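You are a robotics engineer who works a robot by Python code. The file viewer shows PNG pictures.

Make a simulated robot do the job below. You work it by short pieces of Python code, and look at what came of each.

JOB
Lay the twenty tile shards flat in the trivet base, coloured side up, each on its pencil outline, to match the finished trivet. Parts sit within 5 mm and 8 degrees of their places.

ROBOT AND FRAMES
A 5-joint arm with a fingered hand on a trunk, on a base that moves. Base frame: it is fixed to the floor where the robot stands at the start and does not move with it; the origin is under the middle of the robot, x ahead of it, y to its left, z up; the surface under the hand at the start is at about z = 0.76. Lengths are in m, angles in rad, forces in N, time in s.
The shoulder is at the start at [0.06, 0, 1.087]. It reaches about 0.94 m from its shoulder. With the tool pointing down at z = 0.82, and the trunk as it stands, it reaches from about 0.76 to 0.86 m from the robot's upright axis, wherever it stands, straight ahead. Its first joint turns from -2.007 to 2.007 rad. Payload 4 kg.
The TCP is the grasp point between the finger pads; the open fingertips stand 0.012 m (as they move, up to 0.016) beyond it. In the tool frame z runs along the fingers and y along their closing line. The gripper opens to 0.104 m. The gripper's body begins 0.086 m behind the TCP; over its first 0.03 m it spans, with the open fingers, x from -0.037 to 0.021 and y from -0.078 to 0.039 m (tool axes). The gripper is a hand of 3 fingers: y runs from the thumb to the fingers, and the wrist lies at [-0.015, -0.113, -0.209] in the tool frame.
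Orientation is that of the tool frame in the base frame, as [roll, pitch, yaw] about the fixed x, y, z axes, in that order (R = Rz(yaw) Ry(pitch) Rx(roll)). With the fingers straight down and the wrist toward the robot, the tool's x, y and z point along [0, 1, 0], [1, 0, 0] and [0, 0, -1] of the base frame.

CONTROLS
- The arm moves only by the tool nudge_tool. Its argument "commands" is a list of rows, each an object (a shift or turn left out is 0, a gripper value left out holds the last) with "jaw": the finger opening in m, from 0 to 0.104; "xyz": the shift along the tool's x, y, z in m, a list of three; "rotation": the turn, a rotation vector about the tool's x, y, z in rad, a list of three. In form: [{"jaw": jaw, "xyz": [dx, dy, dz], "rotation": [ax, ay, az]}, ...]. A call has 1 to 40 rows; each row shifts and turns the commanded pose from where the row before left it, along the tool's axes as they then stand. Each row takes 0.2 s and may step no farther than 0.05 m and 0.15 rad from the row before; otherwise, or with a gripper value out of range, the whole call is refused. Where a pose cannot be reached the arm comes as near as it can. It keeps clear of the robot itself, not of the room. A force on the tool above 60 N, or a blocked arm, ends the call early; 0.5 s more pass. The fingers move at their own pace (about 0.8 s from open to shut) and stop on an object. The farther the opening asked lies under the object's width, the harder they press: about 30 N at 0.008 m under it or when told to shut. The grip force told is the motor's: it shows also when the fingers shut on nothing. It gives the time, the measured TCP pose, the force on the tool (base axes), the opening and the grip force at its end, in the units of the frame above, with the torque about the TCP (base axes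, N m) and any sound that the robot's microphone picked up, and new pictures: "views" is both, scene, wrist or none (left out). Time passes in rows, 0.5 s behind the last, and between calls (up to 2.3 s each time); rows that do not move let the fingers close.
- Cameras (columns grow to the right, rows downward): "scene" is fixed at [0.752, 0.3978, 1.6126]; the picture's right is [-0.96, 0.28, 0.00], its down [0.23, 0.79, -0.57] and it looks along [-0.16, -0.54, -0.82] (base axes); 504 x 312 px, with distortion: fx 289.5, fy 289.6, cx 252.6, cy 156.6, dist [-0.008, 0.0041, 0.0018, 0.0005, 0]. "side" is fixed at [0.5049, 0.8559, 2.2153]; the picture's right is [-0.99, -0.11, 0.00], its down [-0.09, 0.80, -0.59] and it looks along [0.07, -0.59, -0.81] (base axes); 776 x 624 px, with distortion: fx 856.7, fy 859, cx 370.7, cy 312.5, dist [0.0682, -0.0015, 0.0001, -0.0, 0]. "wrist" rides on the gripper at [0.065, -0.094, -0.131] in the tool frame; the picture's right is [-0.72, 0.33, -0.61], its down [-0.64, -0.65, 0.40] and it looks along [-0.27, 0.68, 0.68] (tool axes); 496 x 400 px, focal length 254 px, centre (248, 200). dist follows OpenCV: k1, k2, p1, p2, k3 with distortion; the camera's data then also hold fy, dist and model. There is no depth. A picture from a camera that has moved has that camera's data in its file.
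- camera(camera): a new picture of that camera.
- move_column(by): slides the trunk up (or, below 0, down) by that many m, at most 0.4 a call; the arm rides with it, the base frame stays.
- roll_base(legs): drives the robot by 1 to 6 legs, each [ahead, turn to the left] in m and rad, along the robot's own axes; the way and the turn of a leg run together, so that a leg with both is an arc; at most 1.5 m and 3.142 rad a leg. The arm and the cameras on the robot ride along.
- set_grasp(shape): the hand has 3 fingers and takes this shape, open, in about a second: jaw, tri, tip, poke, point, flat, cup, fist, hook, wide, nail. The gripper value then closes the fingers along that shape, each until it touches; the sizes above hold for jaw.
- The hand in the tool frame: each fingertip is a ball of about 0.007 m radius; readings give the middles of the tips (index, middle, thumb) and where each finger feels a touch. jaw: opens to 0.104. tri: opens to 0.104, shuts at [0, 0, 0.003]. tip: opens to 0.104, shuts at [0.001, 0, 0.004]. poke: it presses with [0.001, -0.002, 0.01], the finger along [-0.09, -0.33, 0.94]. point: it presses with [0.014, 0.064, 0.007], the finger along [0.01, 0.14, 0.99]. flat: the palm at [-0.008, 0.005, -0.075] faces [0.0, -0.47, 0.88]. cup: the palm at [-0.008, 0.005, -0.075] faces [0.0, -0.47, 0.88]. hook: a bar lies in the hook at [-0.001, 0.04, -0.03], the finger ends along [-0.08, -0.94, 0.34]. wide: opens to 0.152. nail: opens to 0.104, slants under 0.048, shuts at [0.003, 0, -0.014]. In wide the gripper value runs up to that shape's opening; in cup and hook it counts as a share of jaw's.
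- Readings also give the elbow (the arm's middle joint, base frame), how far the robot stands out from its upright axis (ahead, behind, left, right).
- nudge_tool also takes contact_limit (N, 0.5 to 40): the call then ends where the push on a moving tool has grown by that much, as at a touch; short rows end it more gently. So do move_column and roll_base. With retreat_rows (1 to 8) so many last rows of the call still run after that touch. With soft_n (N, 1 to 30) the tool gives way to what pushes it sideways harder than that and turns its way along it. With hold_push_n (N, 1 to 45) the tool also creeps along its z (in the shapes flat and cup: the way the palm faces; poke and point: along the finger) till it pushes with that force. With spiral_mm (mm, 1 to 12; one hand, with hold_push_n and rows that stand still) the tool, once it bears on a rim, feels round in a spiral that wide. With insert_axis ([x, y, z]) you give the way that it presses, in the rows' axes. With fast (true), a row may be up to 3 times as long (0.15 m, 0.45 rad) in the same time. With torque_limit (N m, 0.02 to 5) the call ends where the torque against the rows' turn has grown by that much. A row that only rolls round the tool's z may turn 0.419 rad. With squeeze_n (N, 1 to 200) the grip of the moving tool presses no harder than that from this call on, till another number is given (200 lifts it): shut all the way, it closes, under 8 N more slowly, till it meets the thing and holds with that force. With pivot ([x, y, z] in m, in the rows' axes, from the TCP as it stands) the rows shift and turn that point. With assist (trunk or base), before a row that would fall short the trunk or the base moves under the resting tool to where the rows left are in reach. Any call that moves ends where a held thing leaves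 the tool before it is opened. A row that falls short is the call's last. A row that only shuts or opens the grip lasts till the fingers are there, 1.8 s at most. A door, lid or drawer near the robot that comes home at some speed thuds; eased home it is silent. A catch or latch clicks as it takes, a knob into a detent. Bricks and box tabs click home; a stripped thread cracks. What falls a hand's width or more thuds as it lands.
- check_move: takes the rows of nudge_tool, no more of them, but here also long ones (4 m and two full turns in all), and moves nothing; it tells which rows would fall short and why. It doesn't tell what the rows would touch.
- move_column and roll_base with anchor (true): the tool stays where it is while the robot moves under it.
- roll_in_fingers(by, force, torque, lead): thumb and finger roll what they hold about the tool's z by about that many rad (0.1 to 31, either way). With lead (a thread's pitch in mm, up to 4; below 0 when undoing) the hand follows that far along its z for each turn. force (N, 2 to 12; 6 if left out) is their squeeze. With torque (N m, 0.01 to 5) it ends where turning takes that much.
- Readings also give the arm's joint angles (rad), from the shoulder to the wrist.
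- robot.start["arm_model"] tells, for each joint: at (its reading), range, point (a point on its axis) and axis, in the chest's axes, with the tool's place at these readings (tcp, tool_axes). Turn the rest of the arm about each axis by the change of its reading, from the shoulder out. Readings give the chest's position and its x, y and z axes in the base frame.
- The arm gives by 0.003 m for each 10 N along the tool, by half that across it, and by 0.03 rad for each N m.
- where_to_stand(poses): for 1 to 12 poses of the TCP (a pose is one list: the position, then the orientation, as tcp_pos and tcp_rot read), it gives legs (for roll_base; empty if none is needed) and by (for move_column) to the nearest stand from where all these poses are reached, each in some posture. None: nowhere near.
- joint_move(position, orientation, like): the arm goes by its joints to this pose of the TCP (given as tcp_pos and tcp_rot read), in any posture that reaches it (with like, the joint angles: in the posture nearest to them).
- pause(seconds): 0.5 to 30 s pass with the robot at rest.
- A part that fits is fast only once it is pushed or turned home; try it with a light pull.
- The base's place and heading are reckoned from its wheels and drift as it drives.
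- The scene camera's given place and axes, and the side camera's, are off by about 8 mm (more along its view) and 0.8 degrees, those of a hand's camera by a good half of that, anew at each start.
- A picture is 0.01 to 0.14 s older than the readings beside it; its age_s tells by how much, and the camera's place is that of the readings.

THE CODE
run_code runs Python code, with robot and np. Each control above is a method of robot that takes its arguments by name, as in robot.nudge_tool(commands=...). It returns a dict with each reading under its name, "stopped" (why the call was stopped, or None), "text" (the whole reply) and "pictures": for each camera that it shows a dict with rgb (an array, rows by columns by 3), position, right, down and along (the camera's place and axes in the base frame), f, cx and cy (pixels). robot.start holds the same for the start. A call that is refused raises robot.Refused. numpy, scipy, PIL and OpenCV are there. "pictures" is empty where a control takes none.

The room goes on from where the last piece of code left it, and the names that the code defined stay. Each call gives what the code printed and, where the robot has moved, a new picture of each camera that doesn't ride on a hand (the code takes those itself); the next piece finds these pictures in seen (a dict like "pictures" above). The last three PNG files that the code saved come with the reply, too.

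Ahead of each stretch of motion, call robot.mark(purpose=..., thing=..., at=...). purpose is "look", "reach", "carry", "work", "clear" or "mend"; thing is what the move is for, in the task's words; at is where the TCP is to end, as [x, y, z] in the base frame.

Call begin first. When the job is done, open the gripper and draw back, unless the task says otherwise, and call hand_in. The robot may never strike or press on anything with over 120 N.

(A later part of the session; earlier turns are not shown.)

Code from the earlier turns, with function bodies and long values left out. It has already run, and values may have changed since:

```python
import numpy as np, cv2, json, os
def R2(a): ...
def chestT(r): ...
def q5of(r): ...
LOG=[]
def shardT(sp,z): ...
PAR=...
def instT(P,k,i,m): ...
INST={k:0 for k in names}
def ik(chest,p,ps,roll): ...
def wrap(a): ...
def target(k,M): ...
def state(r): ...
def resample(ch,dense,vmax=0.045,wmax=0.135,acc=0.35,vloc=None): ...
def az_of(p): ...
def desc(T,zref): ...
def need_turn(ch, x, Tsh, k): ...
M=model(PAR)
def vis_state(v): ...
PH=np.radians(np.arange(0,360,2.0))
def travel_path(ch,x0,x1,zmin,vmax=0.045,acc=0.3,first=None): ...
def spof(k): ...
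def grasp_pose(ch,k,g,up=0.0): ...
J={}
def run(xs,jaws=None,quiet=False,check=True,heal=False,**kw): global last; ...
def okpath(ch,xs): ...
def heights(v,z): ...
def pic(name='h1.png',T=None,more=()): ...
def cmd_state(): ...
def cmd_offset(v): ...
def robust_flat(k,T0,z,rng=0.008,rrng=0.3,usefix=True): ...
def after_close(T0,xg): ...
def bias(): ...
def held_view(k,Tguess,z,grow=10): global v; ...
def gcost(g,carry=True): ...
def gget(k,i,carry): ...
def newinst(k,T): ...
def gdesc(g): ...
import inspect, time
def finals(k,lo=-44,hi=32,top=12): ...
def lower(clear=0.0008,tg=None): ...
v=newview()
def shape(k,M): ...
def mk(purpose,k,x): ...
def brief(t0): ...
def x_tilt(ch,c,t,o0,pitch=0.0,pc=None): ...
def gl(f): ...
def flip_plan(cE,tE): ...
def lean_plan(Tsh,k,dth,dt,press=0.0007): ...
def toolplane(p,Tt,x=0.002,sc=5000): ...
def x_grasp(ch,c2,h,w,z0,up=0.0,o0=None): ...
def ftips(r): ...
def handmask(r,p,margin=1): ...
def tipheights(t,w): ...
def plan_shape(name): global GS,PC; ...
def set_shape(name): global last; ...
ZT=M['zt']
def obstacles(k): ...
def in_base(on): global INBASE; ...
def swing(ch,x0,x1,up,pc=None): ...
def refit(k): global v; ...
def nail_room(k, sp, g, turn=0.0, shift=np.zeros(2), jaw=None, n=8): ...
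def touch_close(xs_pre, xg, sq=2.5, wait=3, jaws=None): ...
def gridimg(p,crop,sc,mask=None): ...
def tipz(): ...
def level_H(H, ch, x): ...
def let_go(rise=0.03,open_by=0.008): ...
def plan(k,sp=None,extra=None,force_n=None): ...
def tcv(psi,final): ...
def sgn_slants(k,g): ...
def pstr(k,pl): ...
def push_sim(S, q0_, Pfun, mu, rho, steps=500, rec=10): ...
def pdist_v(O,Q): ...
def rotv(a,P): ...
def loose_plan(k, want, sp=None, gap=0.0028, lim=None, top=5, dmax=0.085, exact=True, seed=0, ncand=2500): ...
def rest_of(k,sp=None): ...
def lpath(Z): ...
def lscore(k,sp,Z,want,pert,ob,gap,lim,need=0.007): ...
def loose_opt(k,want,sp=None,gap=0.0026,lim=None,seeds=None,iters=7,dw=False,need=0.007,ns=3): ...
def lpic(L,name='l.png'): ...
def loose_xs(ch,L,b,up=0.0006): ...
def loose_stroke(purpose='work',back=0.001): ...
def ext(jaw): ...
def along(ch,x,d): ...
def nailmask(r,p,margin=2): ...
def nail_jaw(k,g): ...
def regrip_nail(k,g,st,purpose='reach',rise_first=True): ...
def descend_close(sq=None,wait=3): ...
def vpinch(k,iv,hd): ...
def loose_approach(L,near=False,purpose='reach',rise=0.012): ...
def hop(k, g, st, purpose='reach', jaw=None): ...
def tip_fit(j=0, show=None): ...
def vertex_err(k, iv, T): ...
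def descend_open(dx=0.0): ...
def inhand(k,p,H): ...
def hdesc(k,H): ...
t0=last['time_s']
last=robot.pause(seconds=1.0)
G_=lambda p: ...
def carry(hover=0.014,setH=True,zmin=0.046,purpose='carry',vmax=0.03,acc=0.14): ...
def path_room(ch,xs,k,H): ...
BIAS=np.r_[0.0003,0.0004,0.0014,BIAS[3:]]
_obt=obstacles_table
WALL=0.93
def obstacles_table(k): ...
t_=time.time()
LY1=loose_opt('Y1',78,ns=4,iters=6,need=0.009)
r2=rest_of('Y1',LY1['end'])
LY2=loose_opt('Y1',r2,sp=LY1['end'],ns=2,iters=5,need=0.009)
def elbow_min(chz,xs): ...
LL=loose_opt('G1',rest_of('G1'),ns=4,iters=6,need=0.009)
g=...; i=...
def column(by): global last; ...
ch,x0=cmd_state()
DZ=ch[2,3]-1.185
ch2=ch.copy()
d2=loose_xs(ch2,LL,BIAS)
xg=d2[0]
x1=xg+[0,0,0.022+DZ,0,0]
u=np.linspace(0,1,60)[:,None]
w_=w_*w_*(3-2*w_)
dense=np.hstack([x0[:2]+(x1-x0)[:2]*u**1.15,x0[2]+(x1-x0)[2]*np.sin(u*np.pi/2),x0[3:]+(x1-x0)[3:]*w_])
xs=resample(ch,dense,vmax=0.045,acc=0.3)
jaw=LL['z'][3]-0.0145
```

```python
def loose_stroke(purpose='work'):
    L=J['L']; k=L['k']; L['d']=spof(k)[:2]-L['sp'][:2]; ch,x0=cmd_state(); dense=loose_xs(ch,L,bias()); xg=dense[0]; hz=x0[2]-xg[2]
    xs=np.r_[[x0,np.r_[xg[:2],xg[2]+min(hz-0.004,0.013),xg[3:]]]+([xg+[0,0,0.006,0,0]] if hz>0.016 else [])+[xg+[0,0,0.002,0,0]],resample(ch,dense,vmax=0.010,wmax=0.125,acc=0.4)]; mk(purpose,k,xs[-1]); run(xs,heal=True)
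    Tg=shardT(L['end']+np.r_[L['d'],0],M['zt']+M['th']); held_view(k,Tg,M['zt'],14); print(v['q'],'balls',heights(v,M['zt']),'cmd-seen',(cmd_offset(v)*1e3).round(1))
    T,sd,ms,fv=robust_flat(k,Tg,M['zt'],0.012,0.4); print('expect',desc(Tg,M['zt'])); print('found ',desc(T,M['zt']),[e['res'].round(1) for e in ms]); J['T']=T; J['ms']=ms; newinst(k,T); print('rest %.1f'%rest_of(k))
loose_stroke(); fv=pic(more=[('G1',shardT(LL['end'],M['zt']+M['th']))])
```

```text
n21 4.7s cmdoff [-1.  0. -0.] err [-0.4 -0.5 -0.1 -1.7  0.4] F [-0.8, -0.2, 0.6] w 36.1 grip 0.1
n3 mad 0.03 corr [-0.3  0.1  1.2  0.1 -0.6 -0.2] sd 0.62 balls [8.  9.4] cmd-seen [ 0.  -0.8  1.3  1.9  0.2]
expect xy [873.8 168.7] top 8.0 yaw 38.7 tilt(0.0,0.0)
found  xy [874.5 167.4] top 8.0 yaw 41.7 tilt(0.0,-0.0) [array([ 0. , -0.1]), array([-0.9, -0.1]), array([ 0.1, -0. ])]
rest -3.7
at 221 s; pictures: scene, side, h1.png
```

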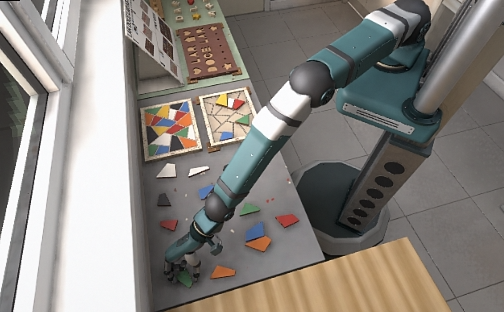

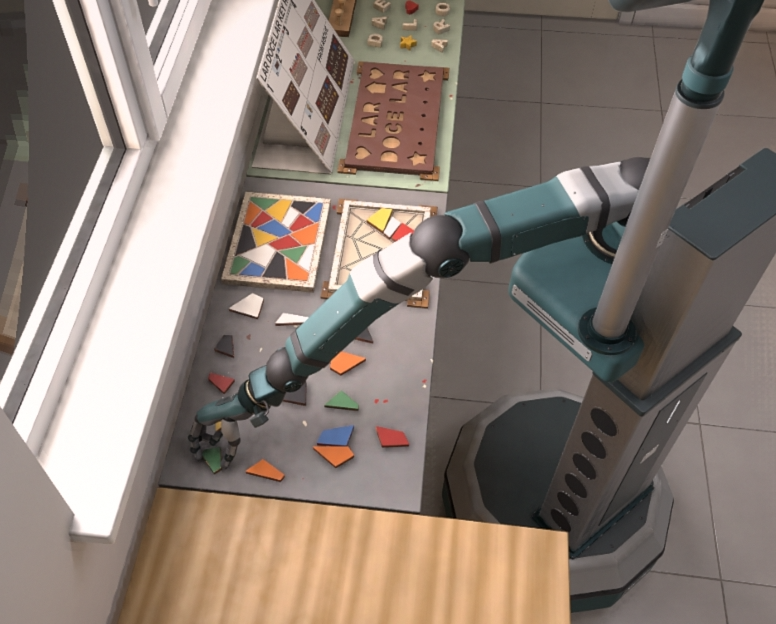

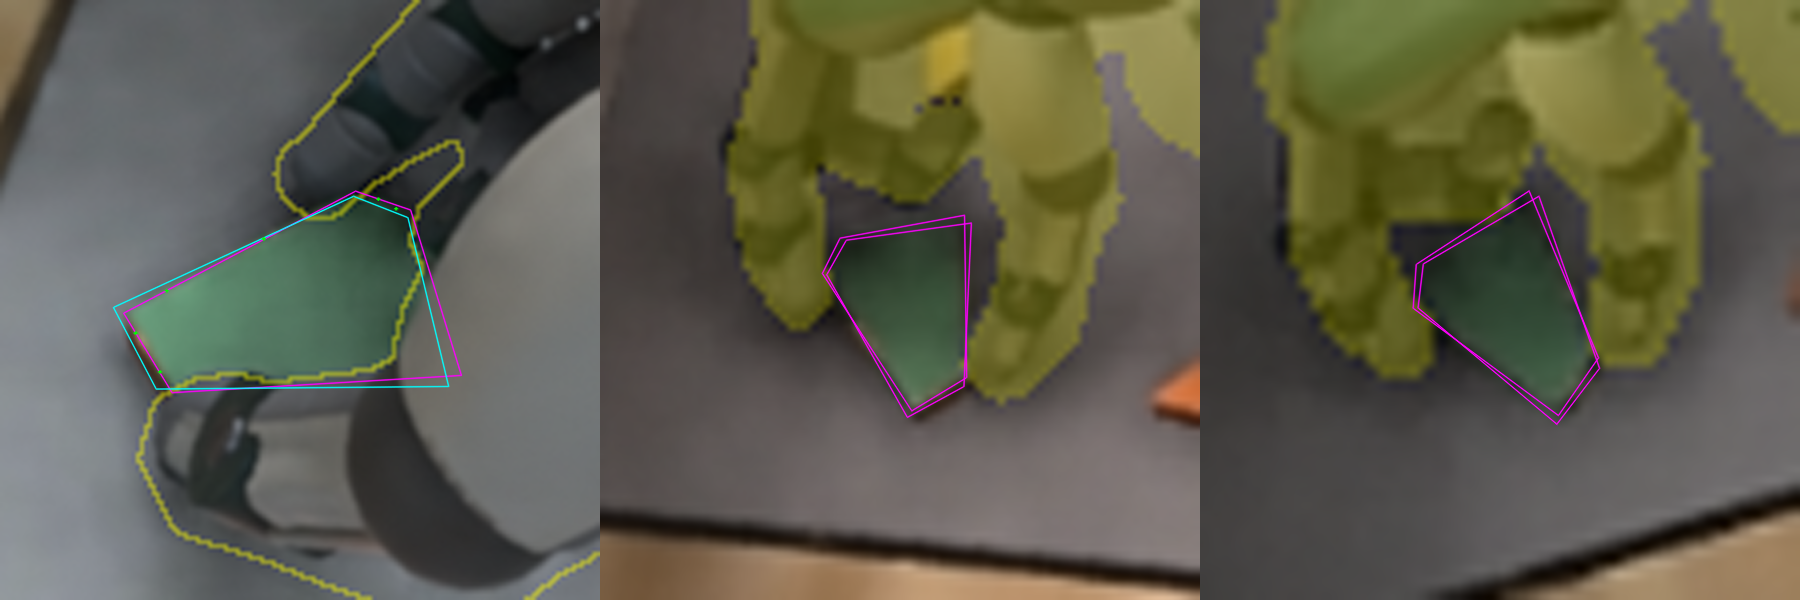

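```python
g=gget('G1',173,True); regrip_nail('G1',g,dict(a=0,b=rest_of('G1'),final=True)); fv=pic()
```

```text
regrip slant [-15.  14.] w 27 off -0.0 corner 17.0 jaw 35 psi 1 nail room 19.1
  n2 0.8s cmdoff [-0. -0.  0.] err [ 0.5 -0.1 -0.1 -0.2  0.6] F [-0.4, 0.8, 0.2] w 36.1 grip 0.1
  shape nail 0.9s w 99 None
  n8 2.2s cmdoff [-0.  0.  0.] err [ 0.  -0.3 -0.3  0.4  0.6] F [-0.6, -0.5, 0.1] w 33.9 grip 0.2
n5 mad 0.11 corr [-0.6  0.1  0.2 -2.8 -0.9  1.9] sd 0.45 cmd-seen [-0.4  0.8  1.7 -2.8 -0. ] shard moved [-0.1 -0.2 -1.5] [array([-0.1, -0.4]), array([-0.1, -0.2]), array([-0. , -0.2]), array([-0., -0.])]
at 225 s; pictures: scene, side, h1.png
```

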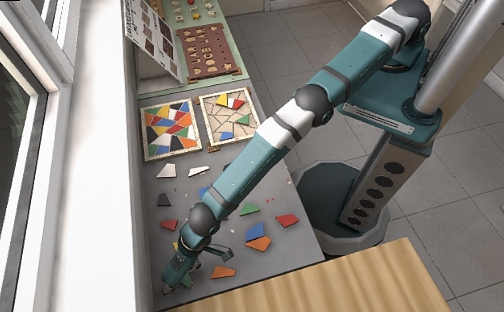

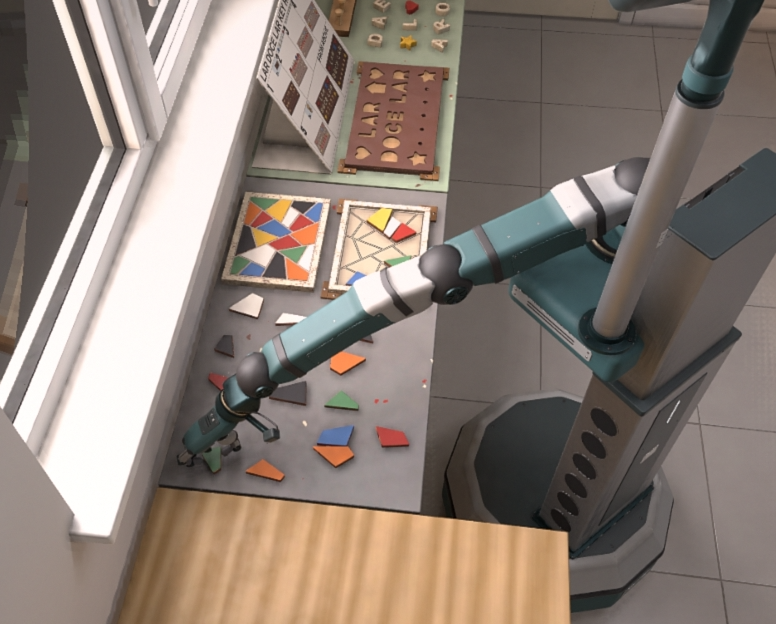

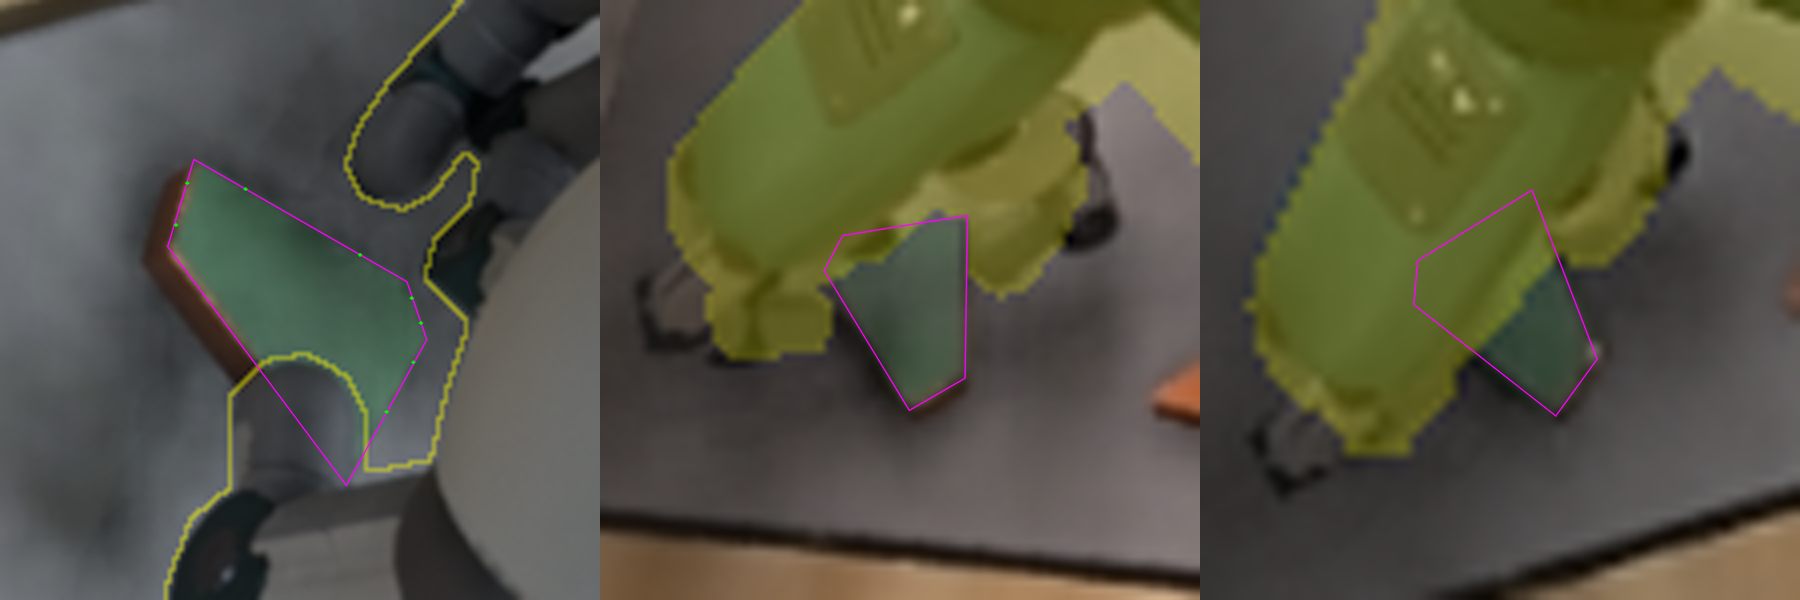

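```python
def _dc(sq=2.5,wait=3):
    k,g=J['k'],J['g']; ch,x0=cmd_state(); b=bias(); xg=grasp_pose(ch,k,g)+np.r_[b[:3],0,0]
    xm=np.r_[xg[:2],x0[2]-0.004,xg[3:]]
    touch_close([x0,xm,(xm+xg)/2],xg,sq,wait); after_close(instT(PAR,k,INST[k],M),xg)
descend_close(); print(last['fingertips']); fv=pic(); print('needs',np.degrees(need_turn(cmd_state()[0],vis_state(v)[1],J['T'],'G1')))
```

```text
Traceback (most recent call last):
  File "code121", line 35, in descend_close
    if GS!='nail' or J['jaw']<=0.048: return _dc(sq,wait)
                                             ~~~^^^^^^^^^
  File "code140", line 4, in _dc
    touch_close([x0,xm,(xm+xg)/2],xg,sq,wait); after_close(instT(PAR,k,INST[k],M),xg)
    ~~~~~~~~~~~^^^^^^^^^^^^^^^^^^^^^^^^^^^^^^
  File "code105", line 6, in touch_close
    return run(np.array(xs+ex),jw+[0.0]+[None]*wait,squeeze_n=sq,contact_limit=1.2,retreat_rows=1+wait)
  File "code41", line 22, in run
    assert not bad,('out of reach',bad)
           ^^^^^^^
AssertionError: ('out of reach', [3, 4, 5, 6, 7, 8, 9, 10])
at 225 s; pictures: none, as the robot has not moved
```

```python
ch,x0=cmd_state(); xg=grasp_pose(ch,'G1',J['g'])+bias()*[1,1,1,0,0]; print(last['joint_angles'],[round(float(elbow_min(z,[xg-[0,0,0.003,0,0]])),2) for z in (1.186,1.17,1.15,1.13,1.11)])
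mk('reach','G1',xg); t0=last['time_s']; last=robot.move_column(by=-0.045,anchor=True); LOG.append(([x0],last)); brief(t0); print(last['chest_position'],last['joint_angles']); refit('G1'); print(((cmd_state()[1]-x0)*1e3).round(1))
```

```text
Traceback (most recent call last):
  File "code141", line 1, in <module>
    ch,x0=cmd_state(); xg=grasp_pose(ch,'G1',J['g'])+bias()*[1,1,1,0,0]; print(last['joint_angles'],[round(float(elbow_min(z,[xg-[0,0,0.003,0,0]])),2) for z in (1.186,1.17,1.15,1.13,1.11)])
                                                                               ~~~~^^^^^^^^^^^^^^^^
KeyError: 'joint_angles'
at 225 s; pictures: none, as the robot has not moved
```

```python
ch,x0=cmd_state(); xg=grasp_pose(ch,'G1',J['g'])+bias()*[1,1,1,0,0]; print(q5of(last),[round(float(elbow_min(z,[xg-[0,0,0.003,0,0]])),2) for z in (1.186,1.17,1.15,1.13,1.11)])
mk('reach','G1',xg); t0=last['time_s']; last=robot.move_column(by=-0.045,anchor=True); LOG.append(([x0],last)); brief(t0); print(chestT(last)[:3,3],q5of(last)); refit('G1'); print(((cmd_state()[1]-x0)*1e3).round(1))
```

```text
[-1.232  1.682  0.384  0.426 -0.044] [-1.0, 0.43, 0.55, 0.63, 0.69]
  1.4s [0.8748, 0.1675, 0.766] F [0.2, 0.5, 0.9] w 33.9 grip 0.1 tips [[1.8, 24.4, -15.0], [1.8, -24.1, -15.3]]
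[ 0.1385 -0.1386  1.1435] [-1.232  1.499  0.625  0.368 -0.042]
n5 mad 0.12 corr [-0.3  0.1  0.2 -2.9 -0.5  2. ] sd 0.46 cmd-seen [ 0.1  0.5  2.  -2.7 -2.4] shard moved [ 0.  -0.   0.2] [array([ 0.1, -0.4]), array([-0.1, -0.2]), array([-0. , -0.1]), array([-0., -0.])]
[ 0.1  0.1  0.  -0.1 -0.3]
at 226 s; pictures: scene, side
```

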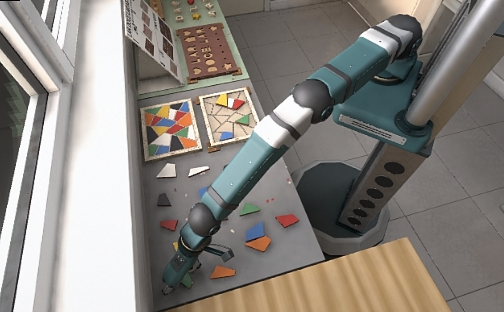

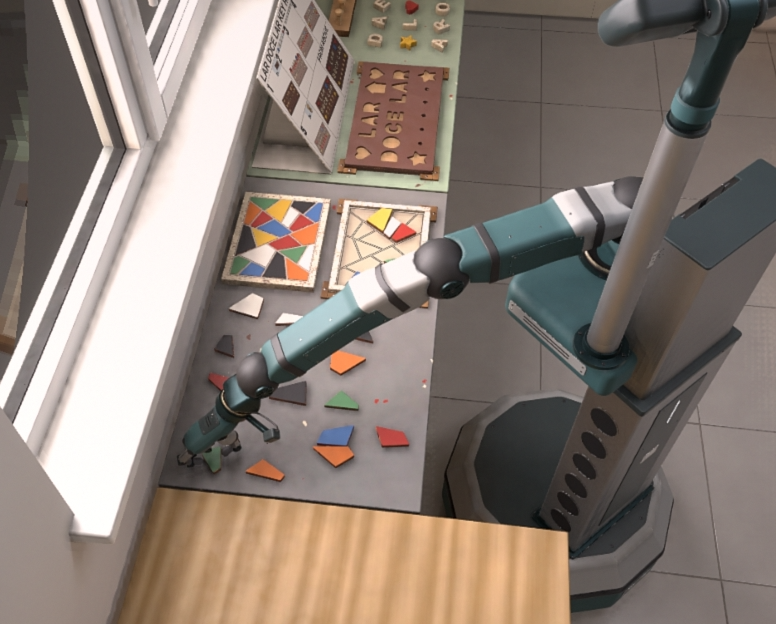

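```python
def can_place(k,g,up=0.009):
    ch,x0=cmd_state(); tg=target(k,M); x=x_grasp(ch,tg[:2]+R2(tg[2])@g['mid'],g['h']+tg[2],g['w'],M['zf'],up)
    try: travel_path(ch,x0,x,ZT+0.046+tipz()); return True
    except RuntimeError: return False
ok=can_place('G1',J['g']); print(ok); assert ok
descend_close(); print(last['fingertips']); fv=pic(); print('needs',np.degrees(need_turn(cmd_state()[0],vis_state(v)[1],J['T'],'G1')))
```

```text
True
  n10 3.4s cmdoff [-0.  0. -0.] err [-0.   1.2  1.7  1.7 -0. ] F [-0.6, -0.4, 0.9] w 23.7 grip 4.2
   >> mean force: [-0.42, -0.02, 0.44]
   >> touch: [[-0.0002, 0.0139, -0.0092], -, [-0.0012, -0.0153, -0.0101]]
   >> a touch in row 6; it went on from row 7
n5 mad 0.10 corr [ 0.3  1.7  0.9 -2.1 -0.3 -1.1] sd 0.39 cmd-plan [ 0.1  0.  -1.5  0.5 -0.3] cmd-seen [ 0.   0.8  1.7 -3.3  3.4] balls [5.2 5.8]
was xy [874.4 167.1] top 8.0 yaw 40.5 tilt(0.0,0.0)
now xy [875.  166.5] top 8.0 yaw 41.8 tilt(-0.0,-0.0) [array([-0.1, -0. ]), array([ 0.2, -0.1]), array([-0.2,  0.6])] slant [ 16. -13.] off 0.6 w 27.0
[[0.0019, 0.0192, -0.014], [-0.0089, -0.0033, -0.0537], [0.0025, -0.021, -0.0151]]
needs -3.414844630412589
at 229 s; pictures: scene, side, h1.png
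```

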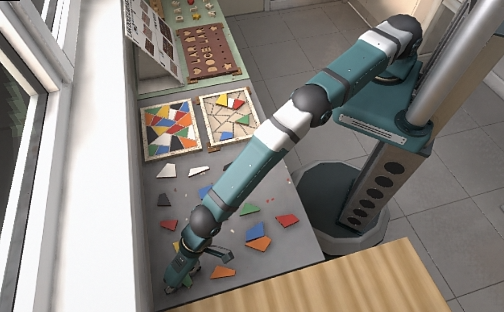

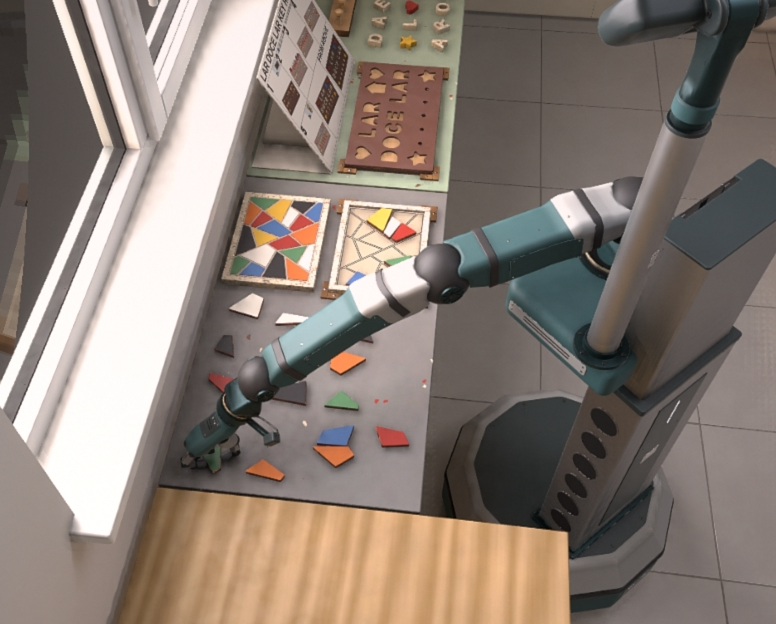

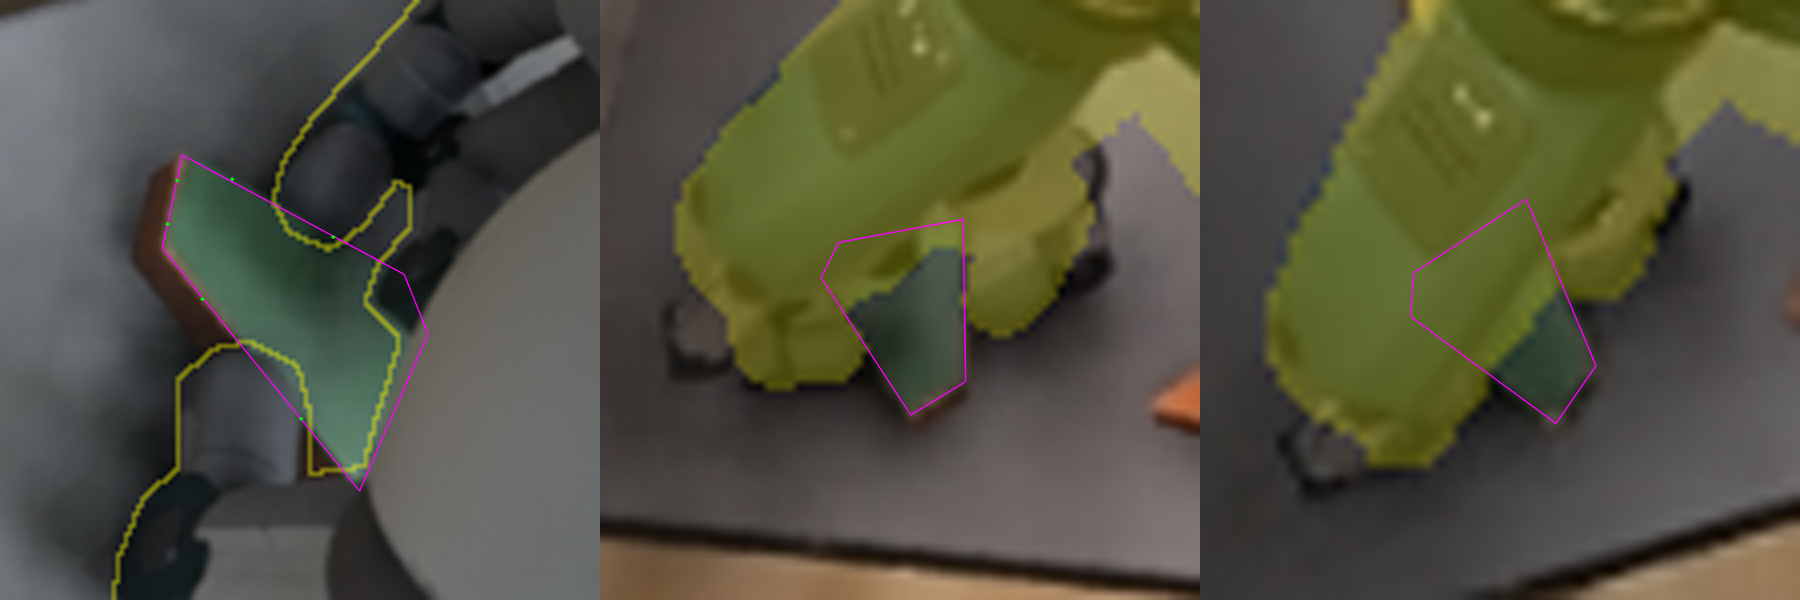

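```python
carry(hover=0.015); fv=pic(more=[('G1',shardT(target('G1',M),J['T'][2,3]))])
```

```text
plan xy [ 689.7 -282.6] top 23.0 yaw 0.0 tilt(0.0,0.0)
least room under the shard on the way 7.0
  n26 5.7s cmdoff [-0.  0. -0.] err [-0.9 -0.6 -0.2  0.1 -2.9] F [0.4, 0.1, -0.3] w 23.6 grip 3.9
   >> touch: [[-0.0007, 0.0143, -0.0089], -, [-0.0003, -0.0152, -0.0104]]
n37 mad 0.21 corr [-1.   0.1  0.3  1.8 -0.3  0.5] sd 0.09 cmd-seen [ 1.1 -0.3  0.8 -0.9  4.9]
rigid xy [ 689.  -281.9] top 23.5 yaw 0.3 tilt(0.1,0.2)
fit   xy [ 689.1 -282.5] top 23.5 yaw -0.4 tilt(0.9,-0.1) [array([-0.1,  0.1]), array([-0.1, -0.1]), array([-0.2,  0. ])] low 15.3
off target [-0.5 -0.4 -0.5]
gaps {'B1': np.float64(1.9), 'rimx': np.float64(3.3), 'rimy': np.float64(3.4)}
at 235 s; pictures: scene, side, h1.png
```

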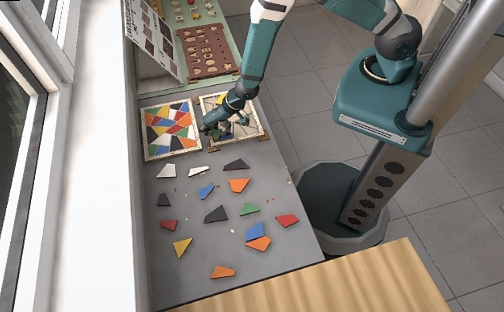

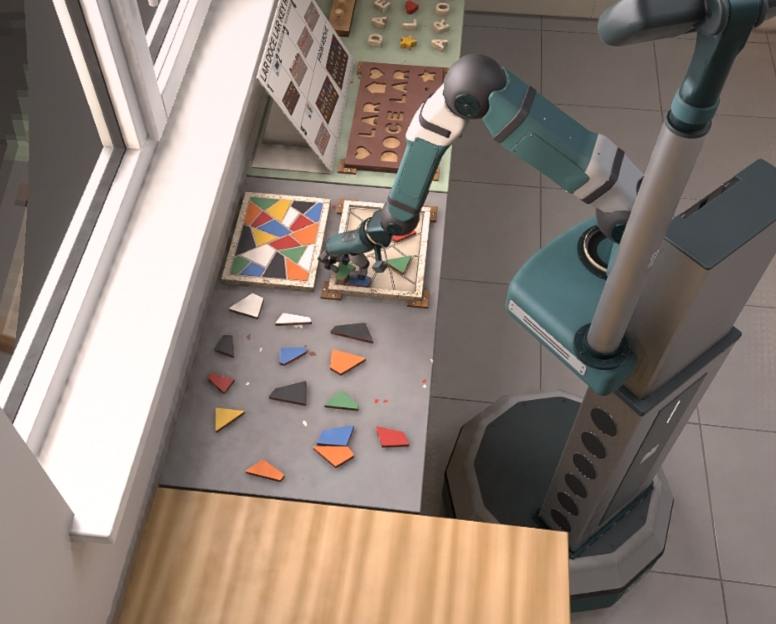

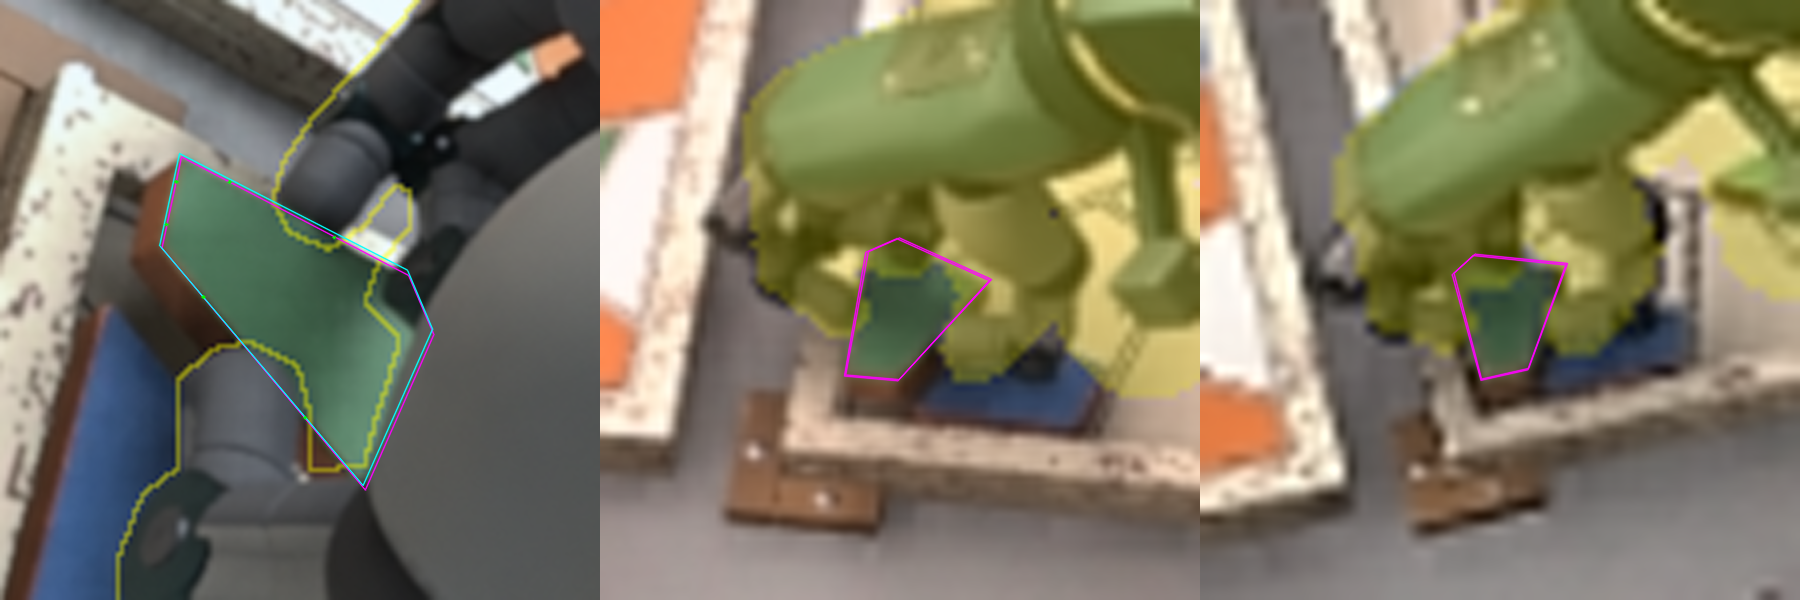

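```python
lower(clear=0.0010); fv=pic(more=[('G1',shardT(target('G1',M),J['T'][2,3]))])
```

```text
aim [ 0.1 -0.5 -0.1] plan xy [ 689.7 -282.6] top 18.3 yaw 0.0 tilt(0.1,0.3) under tips [['rim'], ['B1']] tip lows [9.3 9. ]
move [  0.4   0.2  -4.9 -14.8 -11.3]
  n2 0.8s cmdoff [ 0.  0. -0.] err [-0.6  0.3 -0.6 -2.  -1.2] F [-0.7, -0.7, 0.2] w 23.6 grip 4.4
   >> touch: [[-0.0005, 0.0141, -0.0087], -, [-0.0003, -0.0149, -0.011]]
n37 mad 0.21 corr [ 0.7  0.3 -0.4 -1.6  0.8 -0.9] sd 0.09 cmd-seen [ 1.  -0.   1.3  0.4  5.8]
rigid xy [ 689.2 -282.4] top 18.1 yaw 0.1 tilt(0.1,0.5)
fit   xy [ 689.2 -282.4] top 18.1 yaw -0.1 tilt(0.3,0.8) [array([-0.,  0.]), array([ 0. , -0.1]), array([-0.1,  0.1])] low 9.6
off target [-0.4 -0.3 -0.2]
tip lows [9.2 8.9] gaps {'B1': np.float64(1.9), 'rimx': np.float64(3.3), 'rimy': np.float64(3.3)}
at 236 s; pictures: scene, side, h1.png
```

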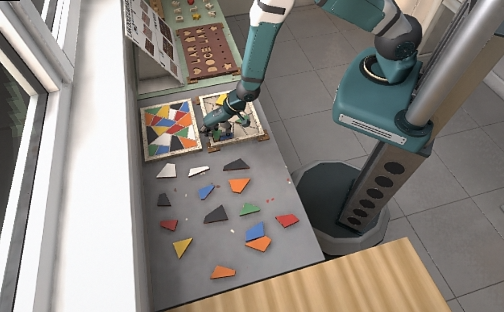

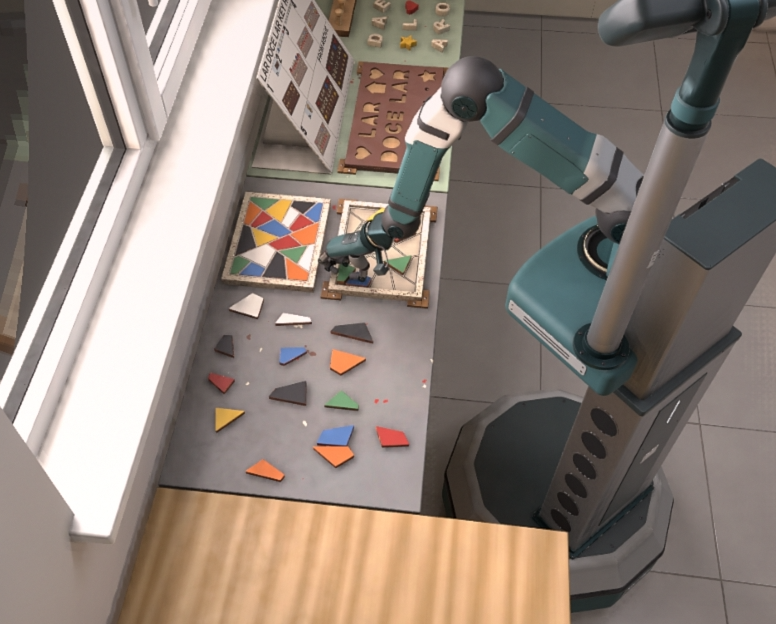

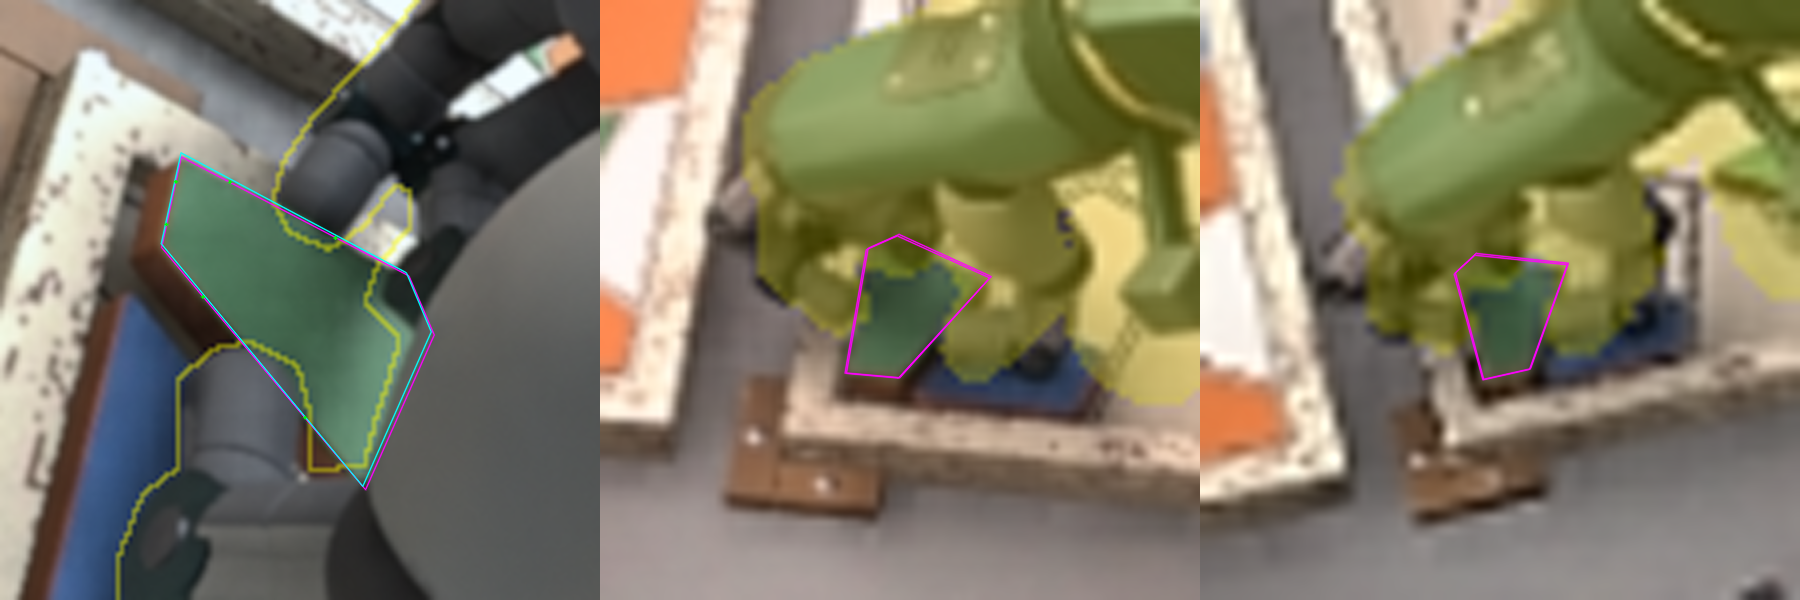

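```python
let_go(rise=0.032,open_by=0.018)
```

```text
n6 2.2s cmdoff [ 0.  0. -0.] err [ 0.4 -0.7  0.  -1.5 -2.9] F [0.7, -0.8, 1.5] w 41.9 grip 0.0
n38 mad 0.14 corr [ 0.2  1.2 -0.2 -1.2 -1.  -0.5] sd 0.11
PLACED G1 off [-0.2  0.2 -1.2] [array([-0.1, -0. ]), array([ 0.2, -0.1]), array([-0.5, -0.7]), array([0. , 0.1])]
free fit xy [ 692.1 -283.5] top 3.0 yaw -3.0 tilt(-0.3,4.0) gaps {'B1': np.float64(2.1), 'rimx': np.float64(2.7), 'rimy': np.float64(2.8)}
at 238 s; pictures: scene, side, p.png
```

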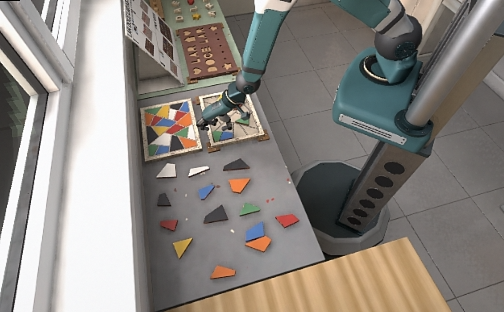

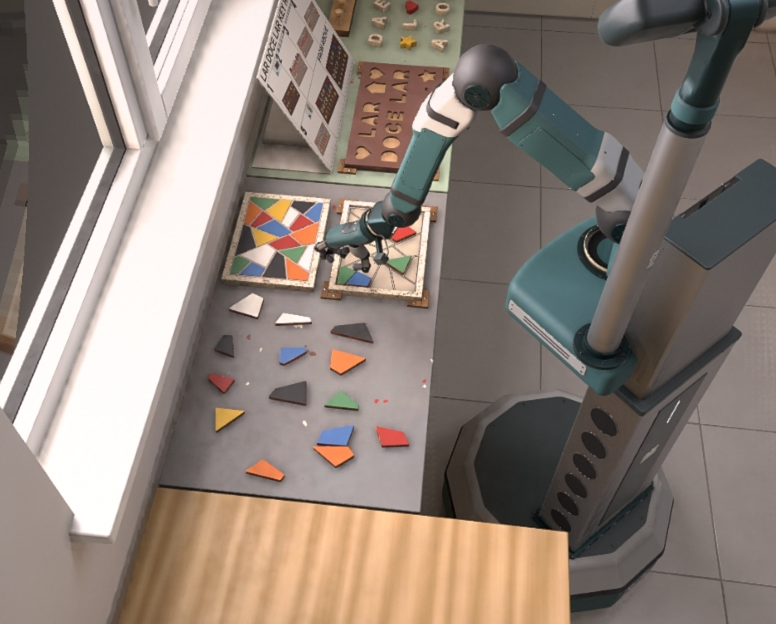

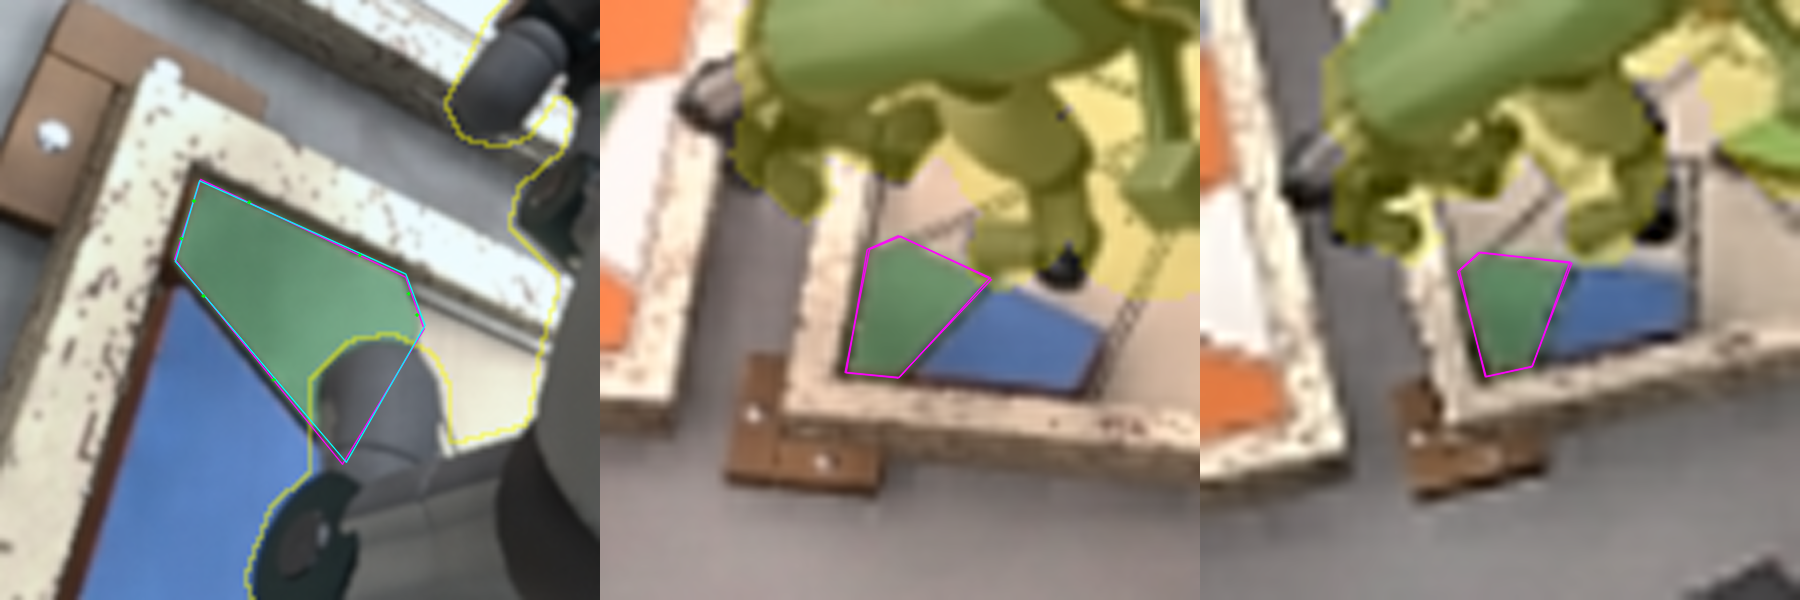

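```python
plan_shape('tip'); WALL=0.936
t_=time.time(); LY1=loose_opt('Y1',78,ns=3,iters=6,need=0.009); lpic(LY1,'l1.png'); r2=rest_of('Y1',LY1['end']); print('then',r2)
LY2=loose_opt('Y1',r2,sp=LY1['end'],ns=2,iters=5,need=0.009); lpic(LY2,'l2.png'); print(time.time()-t_)
ch=state(last)[0]; print([round(float(elbow_min(ch[2,3],loose_xs(ch,L,BIAS))),2) for L in (LY1,LY2)]); plan_shape('nail')
```

```text
sc 18.5 psi0 -44 hand turn 86 w 37 -> got 85 (78..90) shift [20.  9.] room 11.3 corner 4.5
  sc 18.5 psi0 -44 hand turn 86 w 37 -> got 85 (78..90) shift [19. 11.] room 11.9 corner 4.7
  sc 19.3 psi0 -41 hand turn 85 w 40 -> got 85 (78..89) shift [20.  7.] room 10.6 corner 2.6
BEST sc 8.2 psi -45>34 w 38+0 push [1. 2.] -> got 79 sd 1.0 (77..83) shift [21. 24.] room 9.0 corner 3.6 gap 3.7
then 76.35523324171471
  sc 26.4 psi0 -47 hand turn 87 w 38 -> got 88 (77..96) shift [-23. -31.] room 7.8 corner 4.9
  sc 26.5 psi0 -49 hand turn 88 w 39 -> got 87 (75..96) shift [-19. -31.] room 8.1 corner 4.3
BEST sc 15.7 psi -44>30 w 37+0 push [ 8. -3.] -> got 76 sd 1.2 (74..79) shift [-28. -38.] room 6.8 corner 4.8 gap 2.6
79.81917190551758
[0.84, 0.99]
at 238 s; pictures: l1.png, l2.png
```

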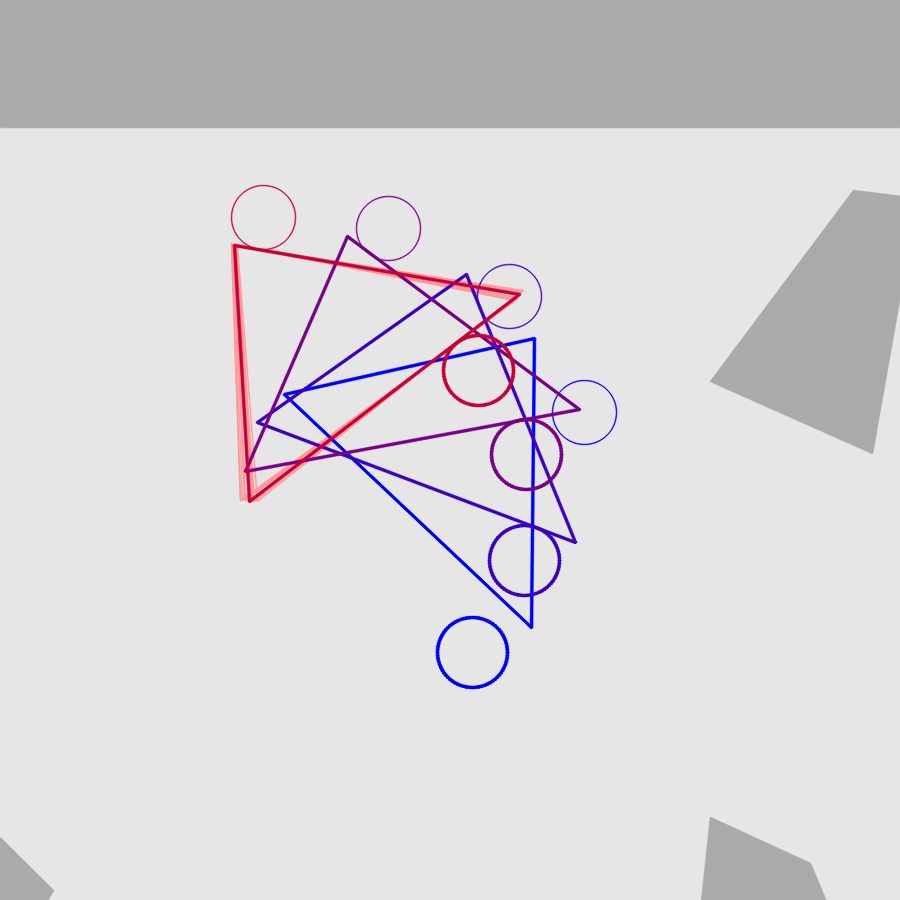

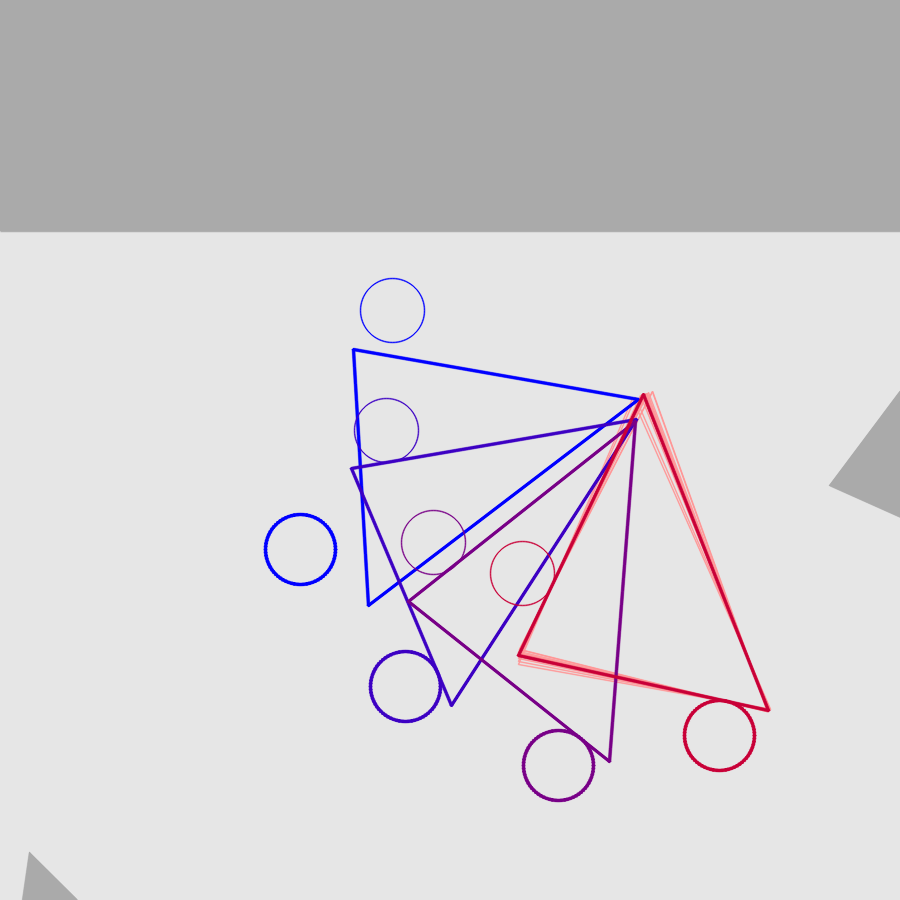

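```python
robot.mark(purpose='reach',thing='yellow tile shard',at=[0.855,0.06,0.772]); set_shape('tip'); loose_approach(LY1); fv=pic()
```

```text
shape tip 0.9s w 95 None
  n11 3.1s cmdoff [ 0.  0. -0.] err [ 0.4 -1.7  0.6  2.  -1.3] F [-0.7, -0.5, 1.1] w 37.7 grip 0.0
n4 mad 0.17 corr [-0.2 -0.4 -0.1  0.6  0.9  2.3] sd 0.74 cmd-seen [-0.4 -0.5  1.  -1.3 -0.1] shard moved [ 0.8 -0.2 -0.2] [array([0.1, 0.2]), array([0.1, 0.1]), array([0. , 0.3])]
at 242 s; pictures: scene, side, h1.png
```

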